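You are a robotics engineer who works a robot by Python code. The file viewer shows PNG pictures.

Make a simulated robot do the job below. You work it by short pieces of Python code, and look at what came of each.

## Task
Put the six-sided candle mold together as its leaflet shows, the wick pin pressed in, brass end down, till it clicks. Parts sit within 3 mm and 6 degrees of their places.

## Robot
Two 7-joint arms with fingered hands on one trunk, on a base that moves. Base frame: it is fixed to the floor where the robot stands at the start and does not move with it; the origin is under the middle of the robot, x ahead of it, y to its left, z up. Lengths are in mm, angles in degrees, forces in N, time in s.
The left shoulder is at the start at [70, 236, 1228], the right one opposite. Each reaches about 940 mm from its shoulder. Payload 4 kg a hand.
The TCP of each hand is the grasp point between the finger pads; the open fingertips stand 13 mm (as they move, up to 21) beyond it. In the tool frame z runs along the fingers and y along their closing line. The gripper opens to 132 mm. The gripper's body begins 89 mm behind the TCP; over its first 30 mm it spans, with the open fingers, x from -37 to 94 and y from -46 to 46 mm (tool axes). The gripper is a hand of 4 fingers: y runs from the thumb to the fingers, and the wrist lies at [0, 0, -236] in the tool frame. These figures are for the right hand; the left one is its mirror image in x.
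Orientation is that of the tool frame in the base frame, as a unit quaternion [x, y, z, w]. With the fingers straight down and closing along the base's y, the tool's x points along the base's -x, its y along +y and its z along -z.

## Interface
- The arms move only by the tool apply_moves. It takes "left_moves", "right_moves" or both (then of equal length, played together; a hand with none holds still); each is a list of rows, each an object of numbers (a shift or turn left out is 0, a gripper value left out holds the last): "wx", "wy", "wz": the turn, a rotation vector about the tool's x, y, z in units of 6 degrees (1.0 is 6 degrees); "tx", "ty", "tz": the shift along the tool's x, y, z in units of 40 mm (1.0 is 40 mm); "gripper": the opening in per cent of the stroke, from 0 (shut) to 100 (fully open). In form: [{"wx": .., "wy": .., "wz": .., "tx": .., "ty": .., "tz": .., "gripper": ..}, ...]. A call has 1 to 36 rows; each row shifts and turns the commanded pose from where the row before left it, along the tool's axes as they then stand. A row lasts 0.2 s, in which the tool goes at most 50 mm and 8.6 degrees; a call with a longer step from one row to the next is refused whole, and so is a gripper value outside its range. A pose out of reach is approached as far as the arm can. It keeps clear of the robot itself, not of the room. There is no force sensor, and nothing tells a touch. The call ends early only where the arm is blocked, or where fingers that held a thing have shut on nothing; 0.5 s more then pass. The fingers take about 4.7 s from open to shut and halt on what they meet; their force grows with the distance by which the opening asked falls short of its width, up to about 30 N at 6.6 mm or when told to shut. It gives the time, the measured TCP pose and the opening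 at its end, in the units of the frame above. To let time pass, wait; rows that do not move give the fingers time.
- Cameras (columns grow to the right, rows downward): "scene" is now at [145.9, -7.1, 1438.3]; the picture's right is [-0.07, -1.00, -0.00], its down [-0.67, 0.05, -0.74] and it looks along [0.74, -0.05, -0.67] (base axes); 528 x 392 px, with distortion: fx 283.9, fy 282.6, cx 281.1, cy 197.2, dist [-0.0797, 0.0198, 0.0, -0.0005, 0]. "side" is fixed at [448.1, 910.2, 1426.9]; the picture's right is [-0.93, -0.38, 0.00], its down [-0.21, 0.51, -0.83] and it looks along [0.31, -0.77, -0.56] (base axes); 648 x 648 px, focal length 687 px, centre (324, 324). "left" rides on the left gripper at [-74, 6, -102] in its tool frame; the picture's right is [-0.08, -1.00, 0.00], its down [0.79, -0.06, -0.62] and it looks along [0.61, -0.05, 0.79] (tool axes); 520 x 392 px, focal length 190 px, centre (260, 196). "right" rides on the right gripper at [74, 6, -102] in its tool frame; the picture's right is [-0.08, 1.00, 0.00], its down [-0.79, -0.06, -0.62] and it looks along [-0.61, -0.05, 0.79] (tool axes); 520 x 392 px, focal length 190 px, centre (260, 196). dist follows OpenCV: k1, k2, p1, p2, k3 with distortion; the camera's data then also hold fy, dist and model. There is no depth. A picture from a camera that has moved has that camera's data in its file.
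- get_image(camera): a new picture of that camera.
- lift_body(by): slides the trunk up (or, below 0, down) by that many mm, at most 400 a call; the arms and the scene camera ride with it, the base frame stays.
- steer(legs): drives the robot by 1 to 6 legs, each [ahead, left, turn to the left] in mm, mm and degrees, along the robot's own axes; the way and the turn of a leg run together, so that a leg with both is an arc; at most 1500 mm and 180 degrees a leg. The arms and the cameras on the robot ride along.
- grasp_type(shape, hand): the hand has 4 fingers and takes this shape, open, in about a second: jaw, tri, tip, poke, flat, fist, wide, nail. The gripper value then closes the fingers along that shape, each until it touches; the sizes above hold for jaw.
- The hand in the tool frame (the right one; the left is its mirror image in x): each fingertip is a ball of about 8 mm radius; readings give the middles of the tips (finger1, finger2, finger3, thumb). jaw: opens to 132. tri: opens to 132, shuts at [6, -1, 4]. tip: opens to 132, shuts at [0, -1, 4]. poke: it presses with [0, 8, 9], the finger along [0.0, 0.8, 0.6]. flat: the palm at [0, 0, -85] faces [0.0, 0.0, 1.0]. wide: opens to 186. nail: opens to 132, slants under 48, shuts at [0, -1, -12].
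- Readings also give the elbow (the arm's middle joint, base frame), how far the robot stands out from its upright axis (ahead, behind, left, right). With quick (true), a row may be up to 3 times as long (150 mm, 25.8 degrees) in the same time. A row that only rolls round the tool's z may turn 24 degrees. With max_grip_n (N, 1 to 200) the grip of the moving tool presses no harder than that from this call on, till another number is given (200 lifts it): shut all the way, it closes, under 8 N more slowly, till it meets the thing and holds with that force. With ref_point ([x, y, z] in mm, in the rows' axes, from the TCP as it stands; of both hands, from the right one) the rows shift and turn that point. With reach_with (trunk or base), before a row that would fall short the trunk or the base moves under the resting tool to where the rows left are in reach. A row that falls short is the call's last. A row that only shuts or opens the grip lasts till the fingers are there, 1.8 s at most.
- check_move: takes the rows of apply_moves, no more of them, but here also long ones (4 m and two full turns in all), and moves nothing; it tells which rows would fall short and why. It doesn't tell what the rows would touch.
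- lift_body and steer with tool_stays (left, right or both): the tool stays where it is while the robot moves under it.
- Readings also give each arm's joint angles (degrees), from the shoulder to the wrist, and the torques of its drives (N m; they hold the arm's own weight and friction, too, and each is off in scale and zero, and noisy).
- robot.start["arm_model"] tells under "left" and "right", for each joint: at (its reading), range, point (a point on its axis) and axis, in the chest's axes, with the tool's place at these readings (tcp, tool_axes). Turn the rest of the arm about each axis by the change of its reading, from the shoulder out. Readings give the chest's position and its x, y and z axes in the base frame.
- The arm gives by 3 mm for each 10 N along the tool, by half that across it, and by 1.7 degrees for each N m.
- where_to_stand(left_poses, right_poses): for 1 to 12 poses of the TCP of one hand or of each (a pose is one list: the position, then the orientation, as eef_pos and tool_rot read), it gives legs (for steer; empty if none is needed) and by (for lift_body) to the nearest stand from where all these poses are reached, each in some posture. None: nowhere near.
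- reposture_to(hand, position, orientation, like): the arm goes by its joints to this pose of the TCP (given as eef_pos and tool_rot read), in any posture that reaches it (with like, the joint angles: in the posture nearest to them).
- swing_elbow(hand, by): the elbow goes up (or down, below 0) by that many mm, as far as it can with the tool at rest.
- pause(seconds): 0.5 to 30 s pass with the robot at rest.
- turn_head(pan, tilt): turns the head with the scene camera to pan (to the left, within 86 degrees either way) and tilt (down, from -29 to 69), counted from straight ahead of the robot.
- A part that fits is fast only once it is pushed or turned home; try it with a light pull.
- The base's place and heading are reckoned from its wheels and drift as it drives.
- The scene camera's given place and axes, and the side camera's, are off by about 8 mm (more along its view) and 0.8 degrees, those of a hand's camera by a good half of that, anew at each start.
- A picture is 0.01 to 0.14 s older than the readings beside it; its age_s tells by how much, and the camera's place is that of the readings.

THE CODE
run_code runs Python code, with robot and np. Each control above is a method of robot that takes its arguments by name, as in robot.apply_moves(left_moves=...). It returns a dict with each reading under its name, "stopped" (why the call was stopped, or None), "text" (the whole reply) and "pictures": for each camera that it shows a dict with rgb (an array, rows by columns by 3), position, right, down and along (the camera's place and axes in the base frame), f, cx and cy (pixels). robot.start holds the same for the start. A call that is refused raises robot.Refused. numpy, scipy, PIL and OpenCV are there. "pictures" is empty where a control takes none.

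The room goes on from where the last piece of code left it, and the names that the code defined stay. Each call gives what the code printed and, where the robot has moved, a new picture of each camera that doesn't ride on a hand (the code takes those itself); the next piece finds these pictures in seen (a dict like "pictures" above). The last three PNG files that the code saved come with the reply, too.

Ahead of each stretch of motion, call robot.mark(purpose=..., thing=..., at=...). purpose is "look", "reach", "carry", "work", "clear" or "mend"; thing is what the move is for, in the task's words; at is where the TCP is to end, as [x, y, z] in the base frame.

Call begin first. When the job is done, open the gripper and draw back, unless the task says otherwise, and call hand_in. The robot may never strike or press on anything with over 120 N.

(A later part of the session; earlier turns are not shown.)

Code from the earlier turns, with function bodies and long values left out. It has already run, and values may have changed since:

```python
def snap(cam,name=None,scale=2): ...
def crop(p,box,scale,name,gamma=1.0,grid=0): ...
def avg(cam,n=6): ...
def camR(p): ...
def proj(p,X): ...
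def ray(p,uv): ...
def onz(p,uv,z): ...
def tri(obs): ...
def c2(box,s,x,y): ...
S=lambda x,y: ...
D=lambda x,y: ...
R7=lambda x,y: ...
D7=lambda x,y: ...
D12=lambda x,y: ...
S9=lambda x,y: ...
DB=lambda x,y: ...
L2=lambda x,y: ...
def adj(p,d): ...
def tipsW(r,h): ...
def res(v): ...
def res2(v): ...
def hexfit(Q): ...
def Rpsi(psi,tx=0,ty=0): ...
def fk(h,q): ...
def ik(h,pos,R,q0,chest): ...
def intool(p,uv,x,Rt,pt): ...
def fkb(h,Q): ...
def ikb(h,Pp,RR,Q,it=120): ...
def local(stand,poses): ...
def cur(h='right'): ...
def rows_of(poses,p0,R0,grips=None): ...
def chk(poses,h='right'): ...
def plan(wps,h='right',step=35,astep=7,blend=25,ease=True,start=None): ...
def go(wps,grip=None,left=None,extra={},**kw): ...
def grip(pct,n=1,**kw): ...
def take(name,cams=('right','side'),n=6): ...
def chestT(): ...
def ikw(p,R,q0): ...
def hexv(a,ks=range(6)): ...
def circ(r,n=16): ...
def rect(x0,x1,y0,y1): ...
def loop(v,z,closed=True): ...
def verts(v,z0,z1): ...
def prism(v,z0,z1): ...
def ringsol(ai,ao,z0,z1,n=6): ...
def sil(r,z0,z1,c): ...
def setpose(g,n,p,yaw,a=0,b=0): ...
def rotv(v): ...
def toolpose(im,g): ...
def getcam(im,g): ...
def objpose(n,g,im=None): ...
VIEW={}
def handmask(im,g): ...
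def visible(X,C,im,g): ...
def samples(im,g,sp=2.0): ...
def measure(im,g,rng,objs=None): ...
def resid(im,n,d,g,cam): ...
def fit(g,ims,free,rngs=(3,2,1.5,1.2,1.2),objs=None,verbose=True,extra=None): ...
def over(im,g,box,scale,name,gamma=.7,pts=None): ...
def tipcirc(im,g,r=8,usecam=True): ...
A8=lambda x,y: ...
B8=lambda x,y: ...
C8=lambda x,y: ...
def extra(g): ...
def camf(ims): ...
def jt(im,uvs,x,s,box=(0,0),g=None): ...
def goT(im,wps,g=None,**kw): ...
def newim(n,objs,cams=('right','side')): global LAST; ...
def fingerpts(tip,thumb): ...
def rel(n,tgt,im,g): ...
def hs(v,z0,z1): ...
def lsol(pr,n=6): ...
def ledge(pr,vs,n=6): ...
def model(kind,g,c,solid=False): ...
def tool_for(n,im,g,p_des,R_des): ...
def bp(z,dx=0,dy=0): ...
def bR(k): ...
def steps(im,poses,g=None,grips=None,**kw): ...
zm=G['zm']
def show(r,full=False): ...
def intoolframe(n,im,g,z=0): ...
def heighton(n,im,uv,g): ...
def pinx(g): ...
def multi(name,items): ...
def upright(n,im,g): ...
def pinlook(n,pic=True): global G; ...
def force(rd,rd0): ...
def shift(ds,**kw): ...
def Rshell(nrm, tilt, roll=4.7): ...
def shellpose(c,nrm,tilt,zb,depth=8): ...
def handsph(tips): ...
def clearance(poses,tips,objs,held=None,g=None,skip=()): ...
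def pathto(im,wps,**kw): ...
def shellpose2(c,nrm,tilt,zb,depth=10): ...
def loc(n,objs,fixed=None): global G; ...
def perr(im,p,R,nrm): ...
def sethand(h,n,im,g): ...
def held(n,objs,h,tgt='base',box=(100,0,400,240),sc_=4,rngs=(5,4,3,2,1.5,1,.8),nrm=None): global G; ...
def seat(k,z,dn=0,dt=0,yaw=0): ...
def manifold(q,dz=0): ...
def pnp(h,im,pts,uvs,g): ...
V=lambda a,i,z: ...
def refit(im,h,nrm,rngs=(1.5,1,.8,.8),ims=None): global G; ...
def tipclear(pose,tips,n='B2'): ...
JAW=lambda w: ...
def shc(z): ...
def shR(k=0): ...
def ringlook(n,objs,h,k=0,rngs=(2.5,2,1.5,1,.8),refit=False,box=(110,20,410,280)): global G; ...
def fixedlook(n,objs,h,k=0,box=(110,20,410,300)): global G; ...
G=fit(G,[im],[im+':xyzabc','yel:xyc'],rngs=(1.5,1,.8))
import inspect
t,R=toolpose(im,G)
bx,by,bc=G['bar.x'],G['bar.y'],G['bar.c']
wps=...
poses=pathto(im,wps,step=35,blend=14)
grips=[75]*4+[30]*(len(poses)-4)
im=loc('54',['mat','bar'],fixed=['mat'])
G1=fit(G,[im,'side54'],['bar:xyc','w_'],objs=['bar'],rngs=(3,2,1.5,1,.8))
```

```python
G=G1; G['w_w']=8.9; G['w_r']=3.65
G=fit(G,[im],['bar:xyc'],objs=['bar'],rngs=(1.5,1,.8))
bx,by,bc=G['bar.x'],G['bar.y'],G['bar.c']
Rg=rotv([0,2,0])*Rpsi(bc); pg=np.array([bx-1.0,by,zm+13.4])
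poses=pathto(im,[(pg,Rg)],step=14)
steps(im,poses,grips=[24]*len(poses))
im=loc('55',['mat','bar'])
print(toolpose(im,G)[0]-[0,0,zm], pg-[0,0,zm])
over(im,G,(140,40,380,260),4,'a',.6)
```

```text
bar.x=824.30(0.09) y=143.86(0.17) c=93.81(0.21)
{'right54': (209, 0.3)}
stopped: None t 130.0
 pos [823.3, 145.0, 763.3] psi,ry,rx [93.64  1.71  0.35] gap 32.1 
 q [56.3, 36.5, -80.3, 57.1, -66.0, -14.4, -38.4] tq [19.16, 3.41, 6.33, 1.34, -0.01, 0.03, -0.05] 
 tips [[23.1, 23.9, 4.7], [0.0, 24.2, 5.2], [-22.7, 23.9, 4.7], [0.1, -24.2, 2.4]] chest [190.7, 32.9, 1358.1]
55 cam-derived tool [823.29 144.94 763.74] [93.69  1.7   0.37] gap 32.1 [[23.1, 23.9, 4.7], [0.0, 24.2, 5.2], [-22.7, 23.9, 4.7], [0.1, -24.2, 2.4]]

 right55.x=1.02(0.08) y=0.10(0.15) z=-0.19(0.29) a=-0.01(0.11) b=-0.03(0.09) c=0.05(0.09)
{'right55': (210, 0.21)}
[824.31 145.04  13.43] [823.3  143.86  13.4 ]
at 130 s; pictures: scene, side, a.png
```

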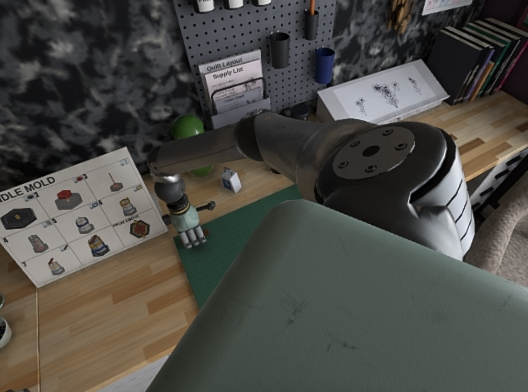

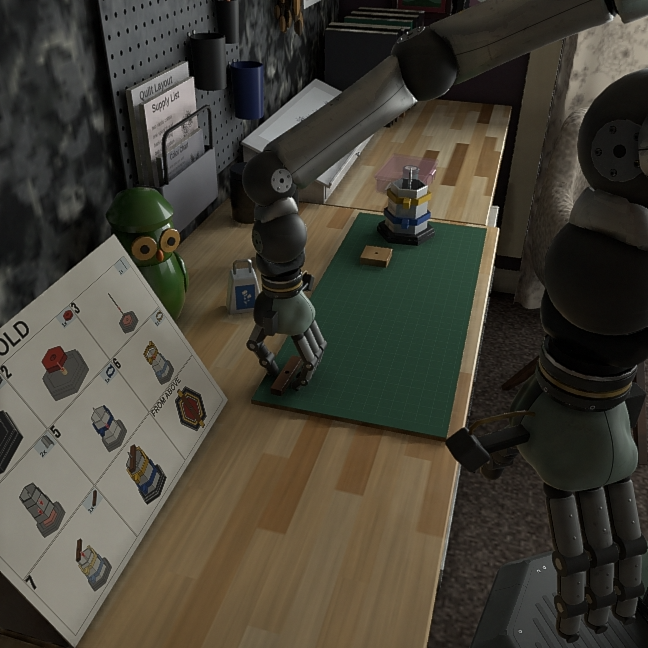

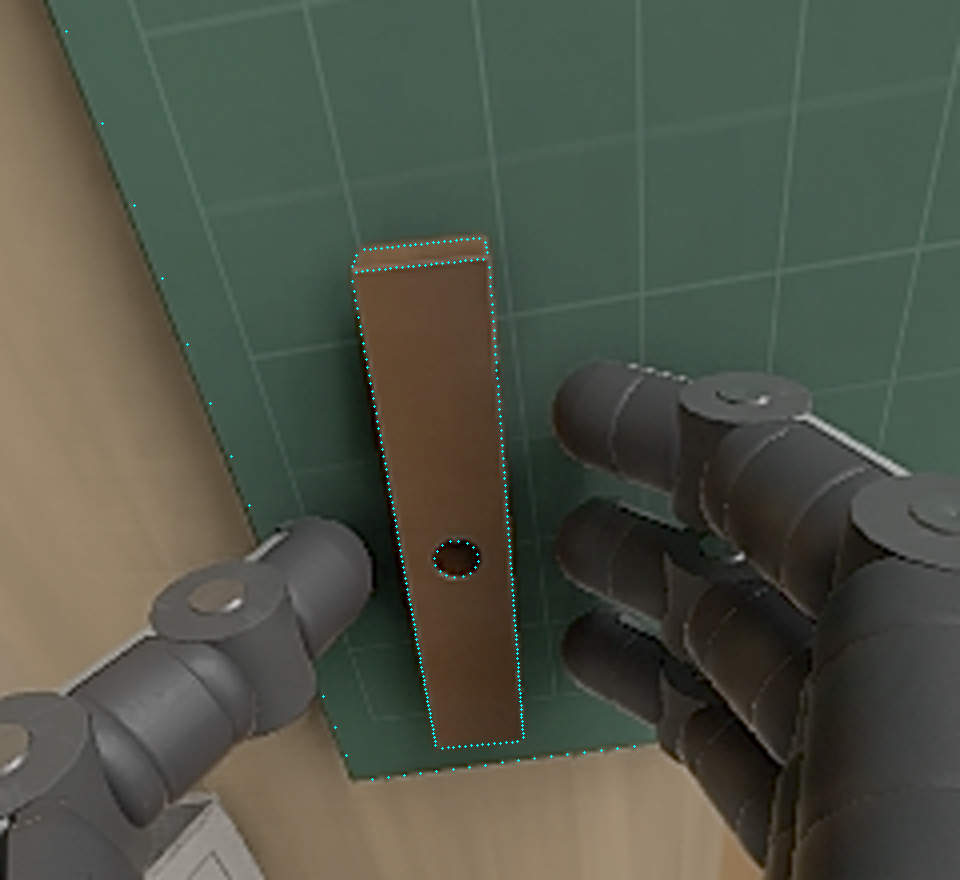

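```python
grip(0,3,max_grip_n=10)
G0bar=dict(G)
sethand('h_w','bar',im,G)
im=loc('56',['mat','h_w'],fixed=['mat'])
G=fit(G,[im],['h_w:xyzabc'],objs=['h_w'],rngs=(4,3,2,1.5,1,.8))
p,Q=objpose('h_w',G,im); print(p-[0,0,zm],np.degrees(Q.apply([0,0,1])[:2]),np.degrees(Q.as_rotvec()))
over(im,G,(140,40,380,260),4,'a',.6)
```

```text
stopped: None t 131.9
 pos [823.7, 145.0, 763.4] psi,ry,rx [93.64  1.71  0.35] gap 15.1 
 q [56.3, 36.6, -80.3, 57.1, -66.1, -14.4, -38.4] tq [18.38, 2.87, 5.88, 1.02, -0.2, 0.22, -0.11] 
 tips [[23.3, 13.2, 5.5], [-0.4, 14.2, 4.4], [-23.1, 14.8, 5.5], [0.1, -18.4, 2.5]] chest [190.9, 32.9, 1358.1]
56 cam-derived tool [823.7  144.92 763.85] [93.68  1.7   0.38] gap 15.1 [[23.3, 13.2, 5.5], [-0.4, 14.2, 4.4], [-23.1, 14.8, 5.5], [0.1, -18.4, 2.5]]

 right56.x=0.17(0.27) y=-0.10(0.41) z=-0.08(0.36) a=-0.01(0.12) b=-0.03(0.10) c=0.03(0.10)
{'right56': (34, 0.07)}

 h_w.x=-2.11(0.29) y=-2.05(0.52) z=-13.19(0.64) a=-4.05(2.67) b=2.48(0.74) c=1.83(0.18)
{'right56': (138, 0.1)}
[825.66 142.93   0.38] [-2.53  1.85] [-3.51 -0.37 95.54]
at 132 s; pictures: scene, side, a.png
```

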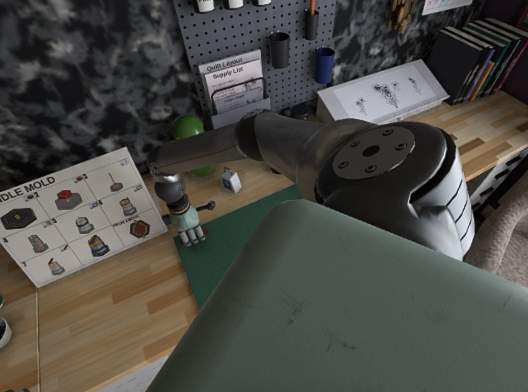

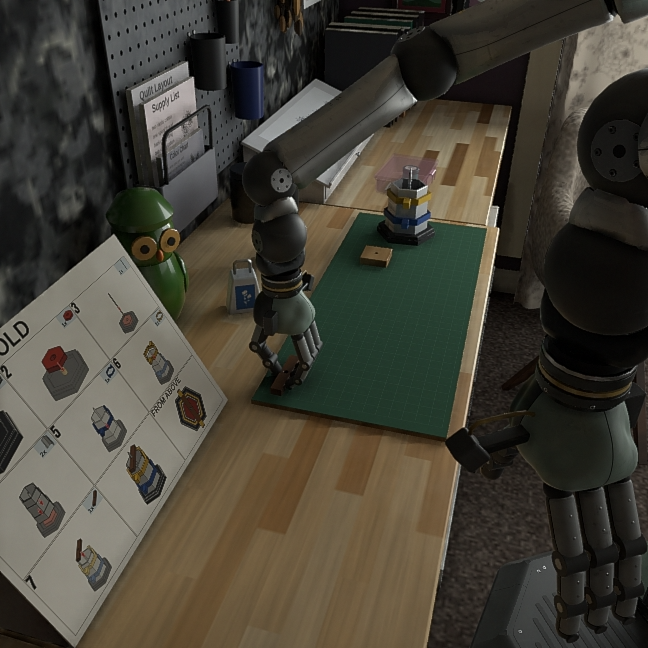

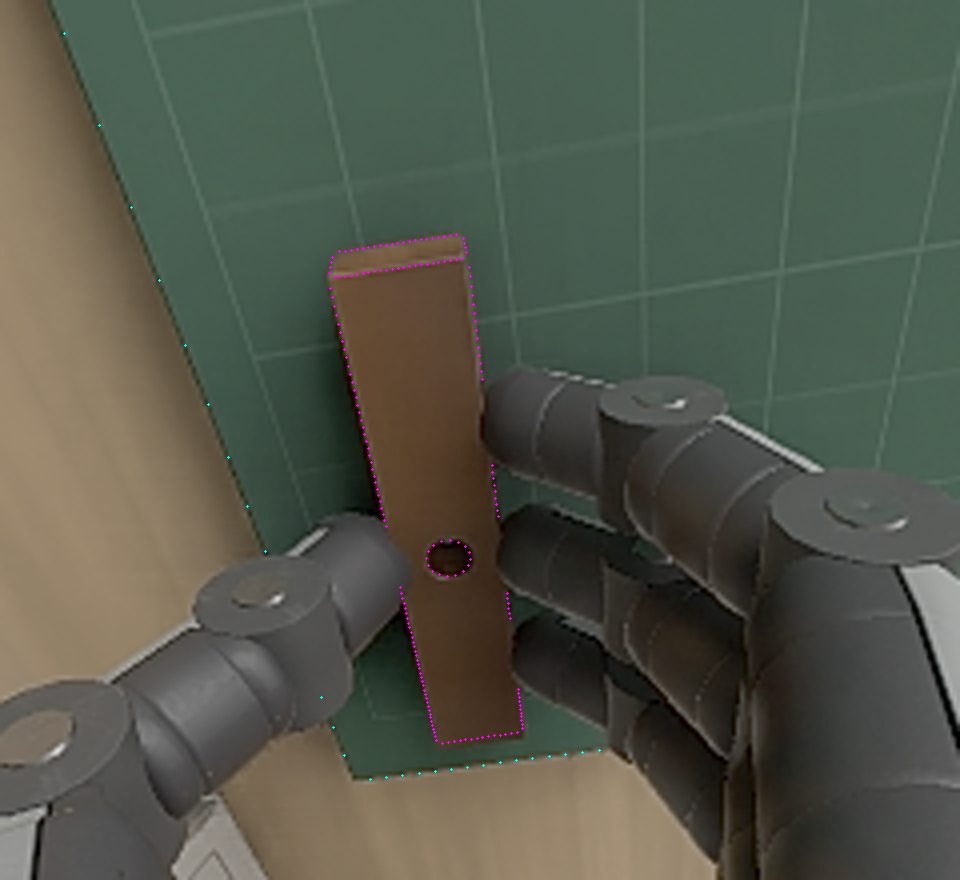

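```python
G1=fit(G,[im],['bar:xyc'],objs=['bar'],rngs=(5,4,3,2,1.5,1,.8))
G=G1; sethand('h_w','bar',im,G); print({k:round(v,2) for k,v in G.items() if k.startswith('h_w')})
Gflat=dict(G)
robot.mark(purpose='carry',thing='wooden bar',at=[807.0,-434.4,float(zm+130)])
shift([[0,0,5],[0,0,10],[0,-3,14],[0,-7,14]])
im=loc('57',['mat','h_w'],fixed=['mat'])
G1=fit(G,[im],['h_w:xyzabc'],objs=['h_w'],rngs=(4,3,2,1.5,1,.8))
multi('a',[('right56',None,(200,80,310,240),5),(im,G,(200,80,310,240),5)])
multi('b',[('side57',None,(230,300,350,410),8)])
```

```text
Traceback (most recent call last):
  File "code82", line 1, in <module>
    G1=fit(G,[im],['bar:xyc'],objs=['bar'],rngs=(5,4,3,2,1.5,1,.8))
TypeError: 'numpy.float64' object cannot be interpreted as an integer
at 132 s; pictures: none, as the robot has not moved
```

```python
VIEW['right56']=['mat','bar']
G1=fit(G,[im],['bar:xyc'],objs=['bar'],rngs=(5,4,3,2,1.5,1,.8))
G=G1; sethand('h_w','bar',im,G); print({k:round(v,2) for k,v in G.items() if k.startswith('h_w')})
Gflat=dict(G)
robot.mark(purpose='carry',thing='wooden bar',at=[807.0,-434.4,float(zm+130)])
shift([[0,0,5],[0,0,10],[0,-3,14],[0,-7,14]])
im=loc('57',['mat','h_w'],fixed=['mat'])
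G1=fit(G,[im],['h_w:xyzabc'],objs=['h_w'],rngs=(4,3,2,1.5,1,.8))
multi('a',[('right56',None,(200,80,310,240),5),(im,G,(200,80,310,240),5)])
multi('b',[('side57',None,(230,300,350,410),8)])
```

```text
bar.x=825.23(0.08) y=143.75(0.13) c=95.81(0.16)
{'right56': (173, 0.19)}
{'h_w.x': -1.26, 'h_w.y': -1.68, 'h_w.z': -13.59, 'h_w.a': -1.65, 'h_w.b': 0.47, 'h_w.c': 2.09}
stopped: None t 133.3
 pos [825.3, 133.6, 805.7] psi,ry,rx [93.73  1.78 -0.06] gap 15.0 
 q [58.4, 41.3, -78.3, 65.5, -71.6, -15.4, -34.1] tq [19.25, 3.5, 6.68, 1.32, -0.22, 0.06, -0.07] 
 tips [[23.3, 13.2, 5.5], [-0.4, 14.2, 4.4], [-23.1, 14.8, 5.5], [0.2, -17.1, 2.5]] chest [191.1, 32.7, 1358.1]
57 cam-derived tool [825.42 133.7  806.  ] [93.69  1.79 -0.05] gap 15.0 [[23.3, 13.2, 5.5], [-0.4, 14.2, 4.4], [-23.1, 14.8, 5.5], [0.2, -17.1, 2.5]]

 right57.x=-0.20(0.30) y=-0.06(0.43) z=-0.09(0.42) a=0.00(0.12) b=0.01(0.10) c=-0.02(0.10)
{'right57': (31, 0.14)}

 h_w.x=-1.97(0.34) y=-1.53(0.50) z=-12.89(0.63) a=-2.79(2.61) b=1.79(0.64) c=2.17(0.19)
{'right57': (141, 0.14)}
at 133 s; pictures: scene, side, a.png, b.png
```

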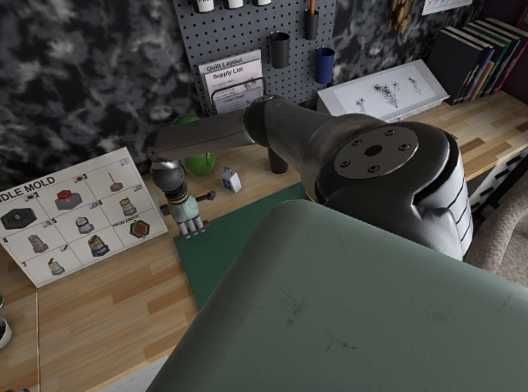

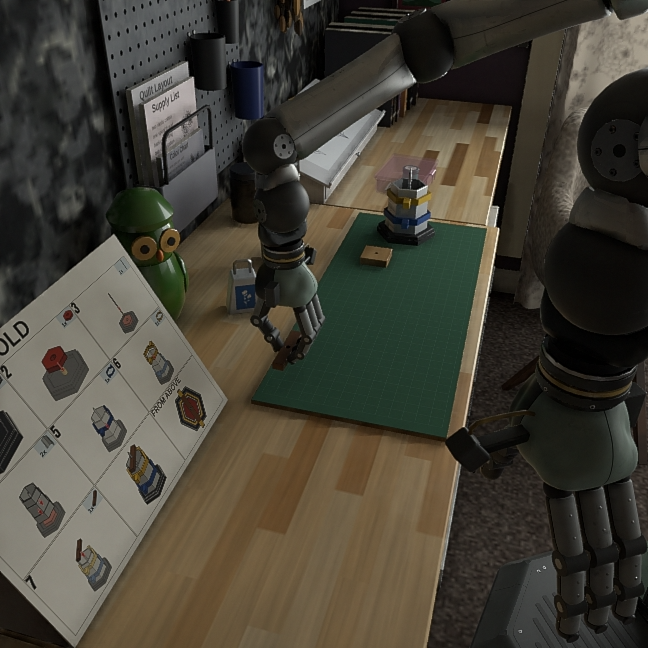

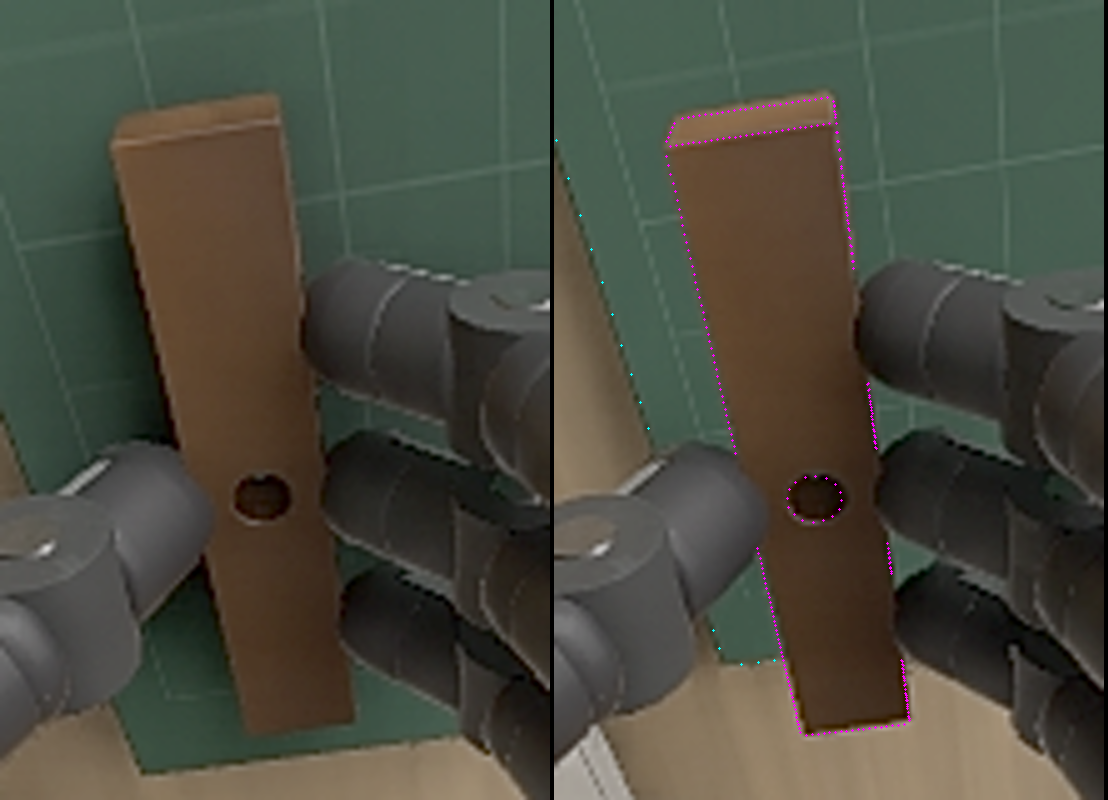

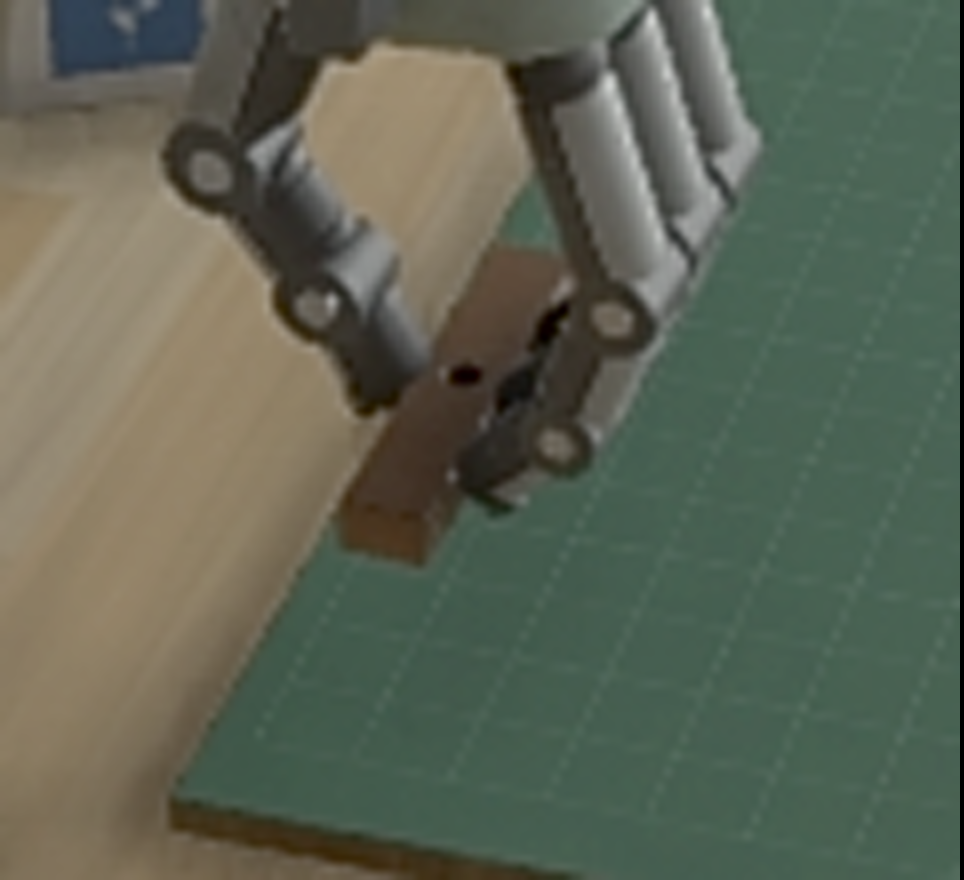

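```python
ax=shR().apply([1,0,0]); print(ax, np.degrees(shR().as_rotvec()))
pin=np.array([G['pin2.x'],G['pin2.y'],zm])
t1,R1=tool_for('h_w',im,G,pin+ax*62+[0,0,163],shR())
t0,R0=toolpose(im,G)
wps=[(t1+ax*110+[0,0,4],R1),(t1,R1)]
poses=pathto(im,wps,step=35)
for p,Q in poses: print(np.round(p-[0,0,zm],1))
c=robot.check_move(right_moves=rows_of(poses,t0,R0)); print(c['text'][:80])
assert c['text'].startswith('every row')
steps(im,poses)
MOLD=['mat','blk','base','red2','pin2','A2','B2','blue2','yel2']
im=loc('58',MOLD+['h_w'])
p,Q=objpose('h_w',G,im); print(p-pin,np.degrees((Q*shR().inv()).as_rotvec()))
multi('a',[(im,None,(150,0,370,240),3),(im,G,(150,0,370,240),3)])
```

```text
[-0.21  0.98  0.  ] [  0.     0.   101.88]
[823.  117.3  60.9]
[818.9  87.9  70.1]
[814.4  55.3  80.3]
[809.9  22.6  90.6]
[805.4 -10.1 100.8]
[800.8 -42.7 111. ]
[796.3 -75.4 121.2]
[ 791.8 -108.   131.5]
[ 787.3 -140.7  141.7]
[ 782.8 -173.3  151.9]
[ 778.3 -206.   162.1]
[ 773.8 -238.7  172.4]
[ 772.6 -271.6  179.3]
[ 778.5 -305.3  179.2]
[ 785.6 -339.   177.9]
[ 790.6 -362.7  177. ]
[ 792.7 -372.8  176.6]
every row is in reach
right fingertips at the last pose, as now bent (base frame
stopped: None t 137.2
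 pos [791.7, -371.2, 926.3] psi,ry,rx [99.65  1.66  0.35] gap 14.5 
 q [44.1, 108.2, -87.0, 91.5, -49.6, 13.1, -71.3] tq [1.69, 11.46, 6.17, -1.86, -0.26, 0.03, -0.13] 
 tips [[23.3, 13.2, 5.5], [0.3, 12.9, 4.7], [-23.0, 13.9, 5.0], [-0.3, -18.4, 2.9]] chest [190.1, 29.7, 1357.4]
58 cam-derived tool [ 791.16 -371.24  926.  ] [99.63  1.68  0.34] gap 14.5 [[23.3, 13.2, 5.5], [0.3, 12.9, 4.7], [-23.0, 13.9, 5.0], [-0.3, -18.4, 2.9]]

 right58.x=-1.19(0.12) y=-0.02(0.11) z=-0.73(0.17) a=-0.04(0.05) b=0.01(0.06) c=-0.02(0.06)
{'right58': (923, 0.21)}
[-15.55  62.21 161.51] [ 0.11 -0.01 -0.19]
at 137 s; pictures: scene, side, a.png
```

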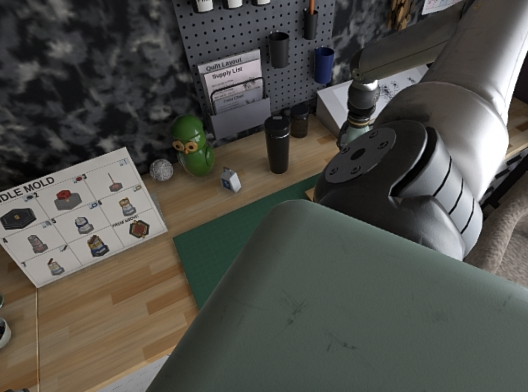

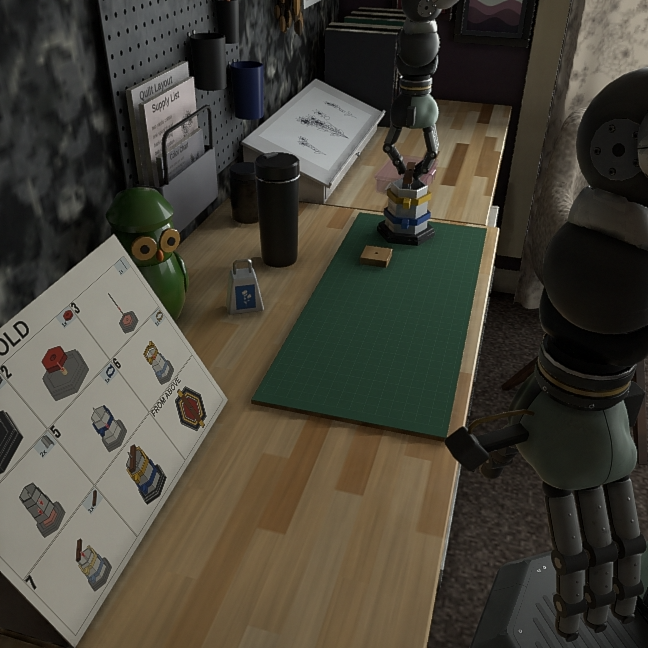

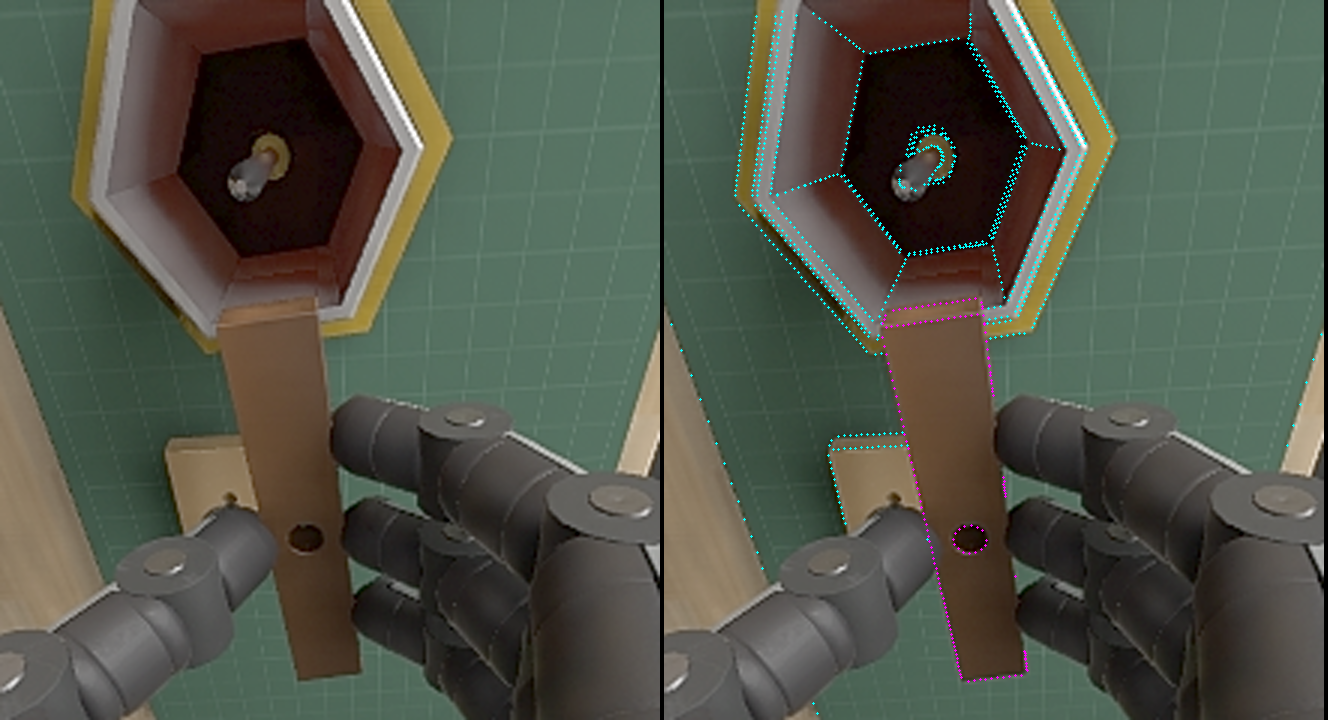

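```python
multi('a',[(im,None,(215,35,260,80),14),(im,G,(215,35,260,80),14)])
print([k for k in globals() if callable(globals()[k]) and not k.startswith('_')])
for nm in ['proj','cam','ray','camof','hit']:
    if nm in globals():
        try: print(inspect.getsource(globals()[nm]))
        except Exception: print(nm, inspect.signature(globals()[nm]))
```

```text
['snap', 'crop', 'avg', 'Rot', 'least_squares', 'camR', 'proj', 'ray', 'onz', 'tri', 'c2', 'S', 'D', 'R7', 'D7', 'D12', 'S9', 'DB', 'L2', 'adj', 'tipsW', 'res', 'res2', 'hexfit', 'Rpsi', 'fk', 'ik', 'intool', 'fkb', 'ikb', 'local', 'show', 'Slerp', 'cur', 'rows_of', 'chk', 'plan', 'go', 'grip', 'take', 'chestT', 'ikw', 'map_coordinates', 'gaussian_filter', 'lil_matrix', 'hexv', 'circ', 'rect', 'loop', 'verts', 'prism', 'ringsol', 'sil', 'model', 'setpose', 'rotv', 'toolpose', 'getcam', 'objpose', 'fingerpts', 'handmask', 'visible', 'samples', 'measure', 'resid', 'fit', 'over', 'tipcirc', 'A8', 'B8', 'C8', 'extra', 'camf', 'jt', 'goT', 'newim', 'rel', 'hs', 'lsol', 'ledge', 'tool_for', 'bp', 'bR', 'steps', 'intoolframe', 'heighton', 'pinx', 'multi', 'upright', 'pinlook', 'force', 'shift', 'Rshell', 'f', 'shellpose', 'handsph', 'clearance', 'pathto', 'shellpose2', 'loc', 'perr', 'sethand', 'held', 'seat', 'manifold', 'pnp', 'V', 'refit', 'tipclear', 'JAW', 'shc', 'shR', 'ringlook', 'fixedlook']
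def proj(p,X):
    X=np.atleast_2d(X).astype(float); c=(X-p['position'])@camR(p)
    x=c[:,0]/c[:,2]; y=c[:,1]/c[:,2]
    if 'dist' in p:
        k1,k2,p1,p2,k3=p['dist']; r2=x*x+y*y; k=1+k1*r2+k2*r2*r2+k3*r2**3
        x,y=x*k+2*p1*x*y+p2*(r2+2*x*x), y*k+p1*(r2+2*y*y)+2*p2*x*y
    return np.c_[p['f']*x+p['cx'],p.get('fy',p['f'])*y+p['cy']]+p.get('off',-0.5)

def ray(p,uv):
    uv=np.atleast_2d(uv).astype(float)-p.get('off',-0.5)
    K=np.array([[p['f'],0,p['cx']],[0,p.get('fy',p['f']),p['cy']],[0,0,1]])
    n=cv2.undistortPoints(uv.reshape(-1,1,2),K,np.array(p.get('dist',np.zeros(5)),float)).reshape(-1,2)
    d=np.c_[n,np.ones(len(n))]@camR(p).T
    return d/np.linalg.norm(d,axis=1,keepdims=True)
at 137 s; pictures: a.png
```

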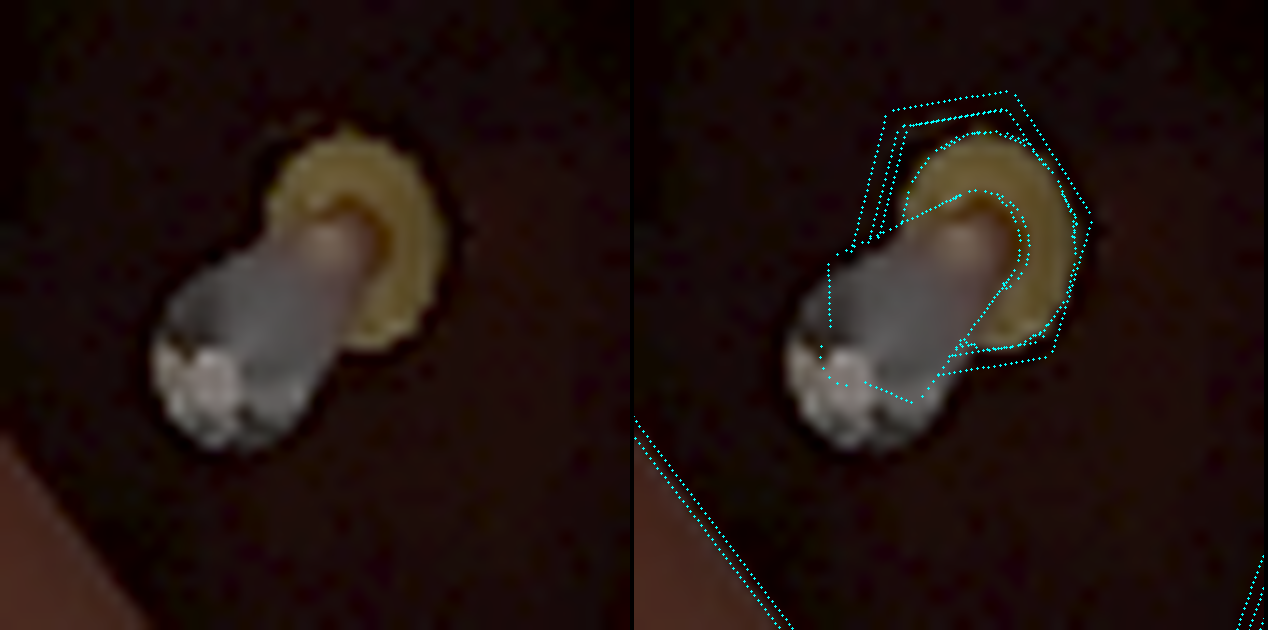

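```python
cm=getcam(im,G)
def onplane(cm,uv,z):
    d=ray(cm,uv)[0]; return cm['position']+d*(z-cm['position'][2])/d[2]
tipA=onplane(cm,(215+210/14,35+380/14),zm+150.5); shoulder=onplane(cm,(215+235/14,35+358/14),zm+142)
print(tipA-pin,shoulder-pin,shc(0)-pin)
G1=fit(G,[im],['h_w:xyc'],objs=['h_w'],rngs=(2,1.5,1,.8))
multi('a',[(im,None,(235,165,270,195),18),(im,G1,(235,165,270,195),18)])
```

```text
[ -0.3    0.89 150.5 ] [ -0.64   0.67 142.  ] [-0.15  0.68  0.  ]

 h_w.x=-1.29(0.11) y=-1.85(0.09) c=2.25(0.18)
{'right58': (159, 0.24)}
at 137 s; pictures: a.png
```

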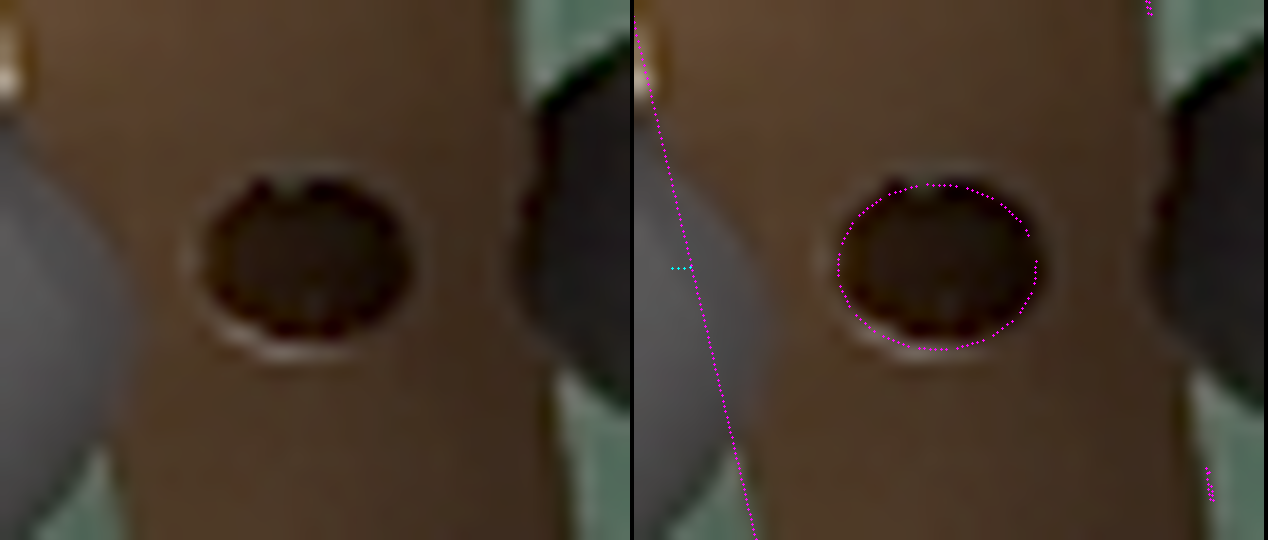

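```python
G=G1
tipxy=pin+np.array([-0.4,0.85,0])
t0,R0=toolpose(im,G)
t1,R1=tool_for('h_w',im,G,tipxy+ax*0.25+[0,0,155.5],shR())
tm,_=tool_for('h_w',im,G,tipxy+ax*4+[0,0,160],shR())
poses=pathto(im,[(tm,R1),(t1,R1)],step=16,blend=4)
steps(im,poses)
def barlook(n,box=(150,30,370,270)):
    global G,im
    im=loc(n,MOLD+['h_w'],fixed=[o for o in MOLD if o!='pin2'])
    g=fit(G,[im],['h_w:xyc'],objs=['h_w'],rngs=(2,1.5,1,.8))
    p,Q=objpose('h_w',G,im); print('OFFSET',p-tipxy,'lean',np.degrees(Q.apply([0,0,1])[:2]),'yaw',np.degrees((Q*shR().inv()).as_rotvec()[2]))
    multi('a',[(im,None,box,3),(im,G,box,3)]); multi('b',[('side'+n,None,(360,135,460,255),8)])
barlook('59')
```

```text
stopped: None t 138.7
 pos [806.4, -435.2, 919.0] psi,ry,rx [99.65  1.82  0.33] gap 14.5 
 q [41.0, 105.7, -89.6, 78.6, -46.2, 21.0, -78.4] tq [1.32, 13.03, 5.22, -2.27, -0.05, 0.05, -0.11] 
 tips [[23.3, 13.2, 5.5], [0.3, 12.9, 4.7], [-23.0, 13.9, 5.0], [-0.3, -18.4, 2.9]] chest [190.0, 29.6, 1357.4]
59 cam-derived tool [ 806.77 -434.99  919.04] [99.66  1.77  0.28] gap 14.5 [[23.3, 13.2, 5.5], [0.3, 12.9, 4.7], [-23.0, 13.9, 5.0], [-0.3, -18.4, 2.9]]

 right59.x=-0.94(0.12) y=0.73(0.11) z=0.09(0.28) a=-0.02(0.05) b=0.08(0.06) c=-0.00(0.06)
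{'right59': (1024, 0.24)}

 h_w.x=-1.39(0.11) y=-1.75(0.08) c=1.99(0.17)
{'right59': (167, 0.19)}
OFFSET [  0.85  -1.64 155.36] lean [ 0.14 -0.07] yaw 0.02348339410462281
at 139 s; pictures: scene, side, a.png, b.png
```

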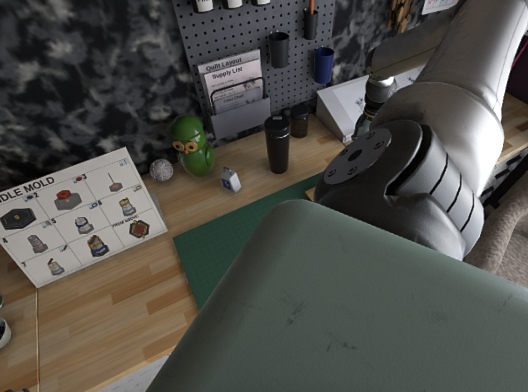

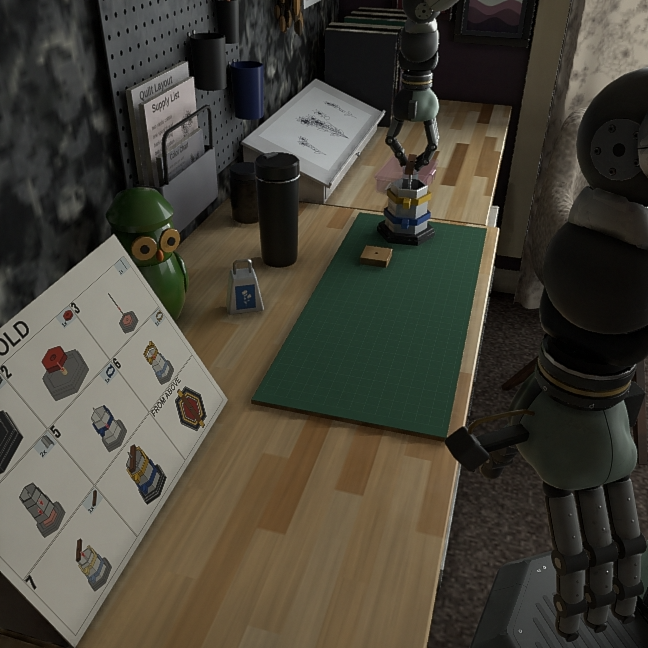

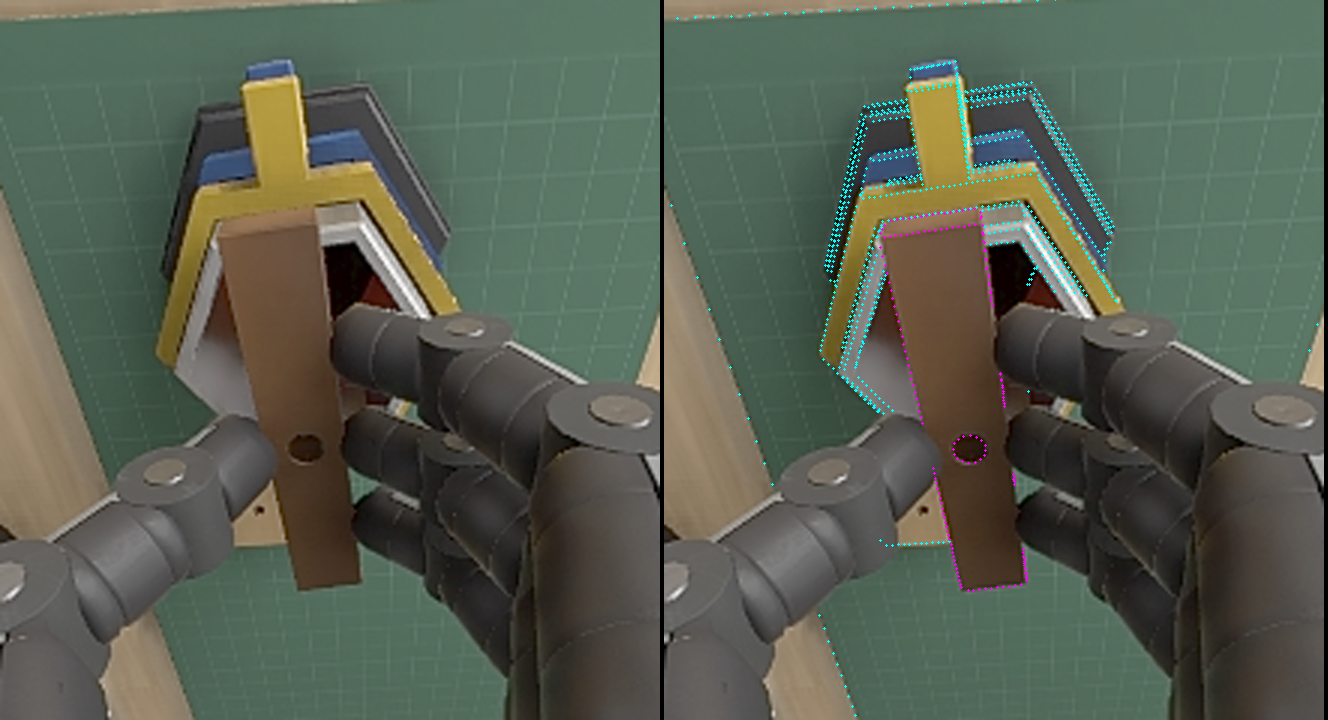

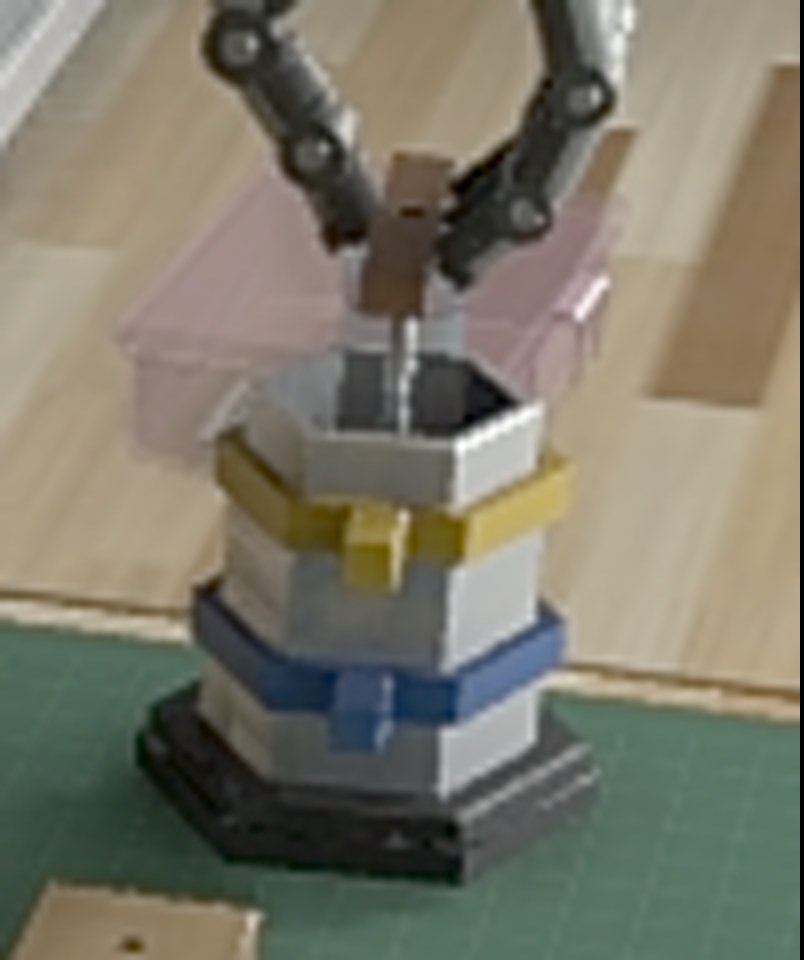

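```python
shift([[-0.7,1.4,-1.5],[-0.2,0.4,-2],[0,0,-2.5],[0,0,-2.5]])
barlook('60')
```

```text
stopped: None t 139.8
 pos [805.3, -433.9, 910.9] psi,ry,rx [99.65  1.73  0.26] gap 14.5 
 q [40.9, 105.0, -90.6, 78.5, -44.9, 20.7, -77.8] tq [1.54, 13.21, 5.25, -2.18, 0.01, 0.01, -0.12] 
 tips [[23.3, 13.2, 5.5], [0.3, 12.9, 4.7], [-23.0, 13.9, 5.0], [-0.3, -18.4, 2.9]] chest [190.1, 29.5, 1357.4]
60 cam-derived tool [ 805.41 -433.92  910.97] [99.63  1.77  0.26] gap 14.5 [[23.3, 13.2, 5.5], [0.3, 12.9, 4.7], [-23.0, 13.9, 5.0], [-0.3, -18.4, 2.9]]

 right60.x=-0.91(0.11) y=1.00(0.10) z=-0.19(0.28) a=-0.01(0.05) b=0.10(0.06) c=0.00(0.06)
{'right60': (1054, 0.27)}

 h_w.x=-1.42(0.13) y=-1.75(0.08) c=2.03(0.16)
{'right60': (160, 0.2)}
OFFSET [ -0.48  -0.31 147.  ] lean [ 0.17 -0.06] yaw 0.004099983759986324
at 140 s; pictures: scene, side, a.png, b.png
```

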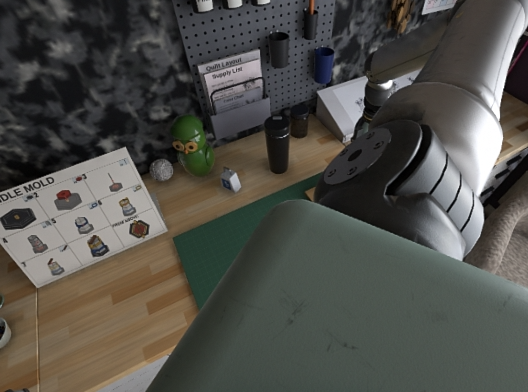

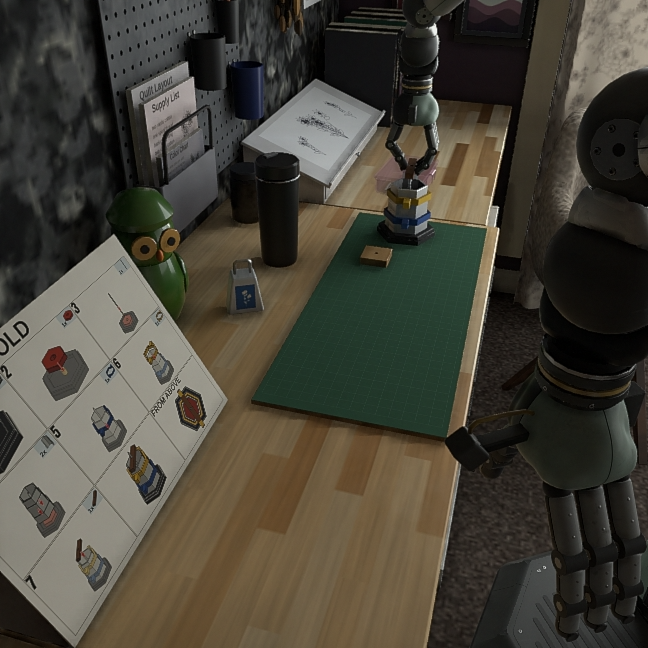

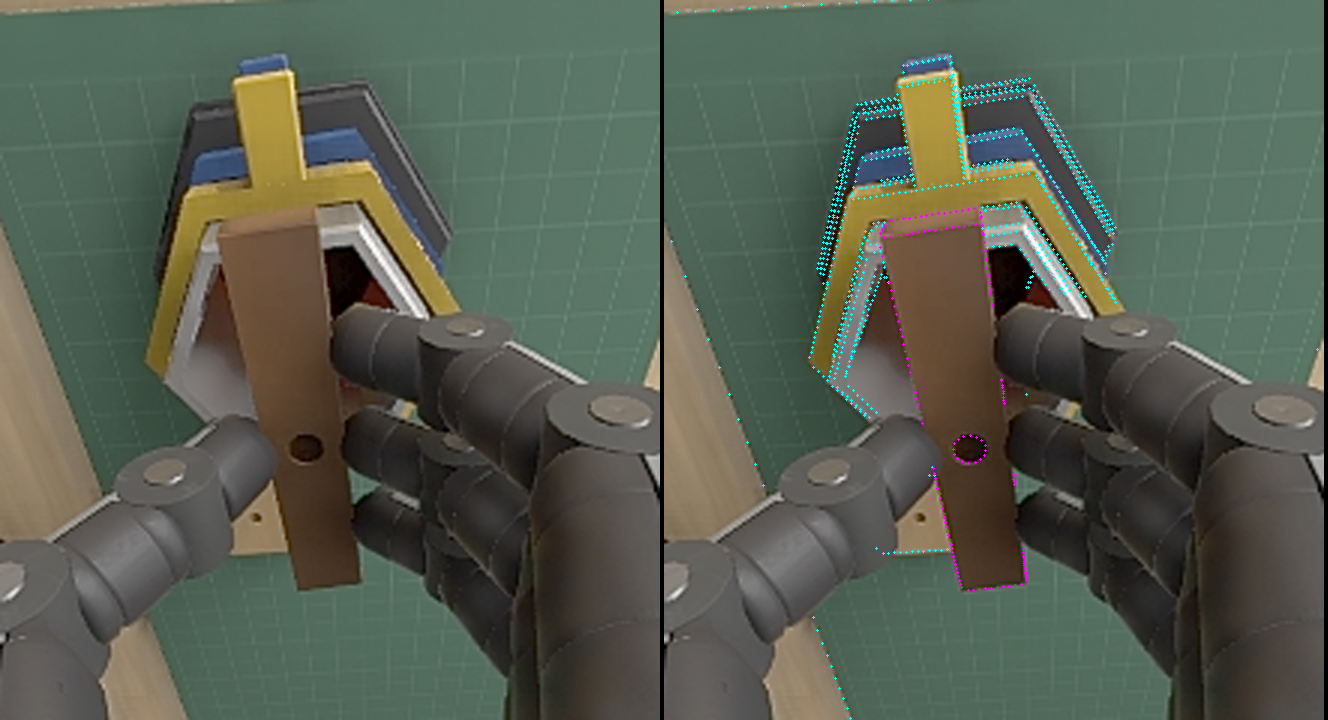

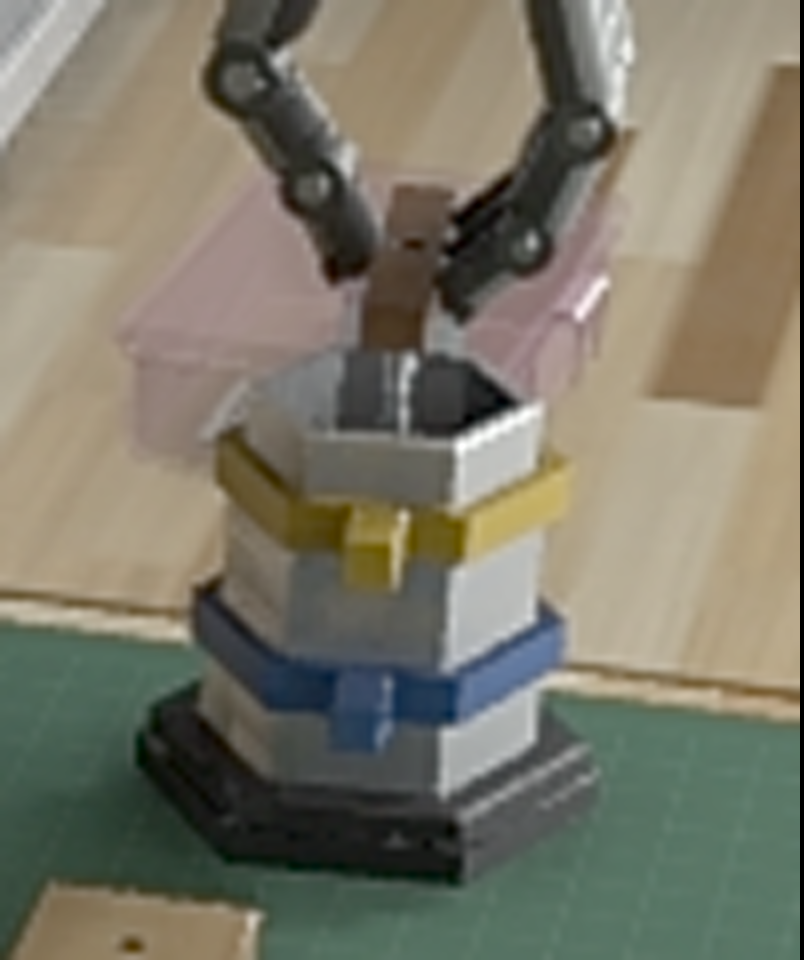

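```python
shift([[0.4,0.5,-2.5],[0.1,0.1,-3.5],[0,0,-4],[0,0,-4],[0,0,-3]])
barlook('61')
```

```text
stopped: None t 141.2
 pos [806.0, -432.5, 892.7] psi,ry,rx [99.65  1.64  0.19] gap 14.6 
 q [40.5, 103.1, -92.3, 77.1, -42.6, 20.6, -76.8] tq [2.02, 12.57, 5.23, -2.41, 0.08, 0.43, -0.17] 
 tips [[23.3, 13.2, 5.5], [0.3, 12.9, 4.7], [-23.0, 13.9, 5.0], [-0.3, -18.4, 2.9]] chest [190.0, 29.4, 1357.4]
61 cam-derived tool [ 806.29 -432.29  893.04] [99.65  1.69  0.18] gap 14.6 [[23.3, 13.2, 5.5], [0.3, 12.9, 4.7], [-23.0, 13.9, 5.0], [-0.3, -18.4, 2.9]]

 right61.x=-1.03(0.09) y=0.56(0.09) z=0.59(0.23) a=-0.02(0.05) b=0.10(0.06) c=-0.05(0.06)
{'right61': (1113, 0.27)}

 h_w.x=-1.43(0.12) y=-1.91(0.08) c=2.04(0.16)
{'right61': (159, 0.19)}
OFFSET [  0.29   0.86 129.85] lean [0.08 0.03] yaw -0.035671175051615545
at 141 s; pictures: scene, side, a.png, b.png
```

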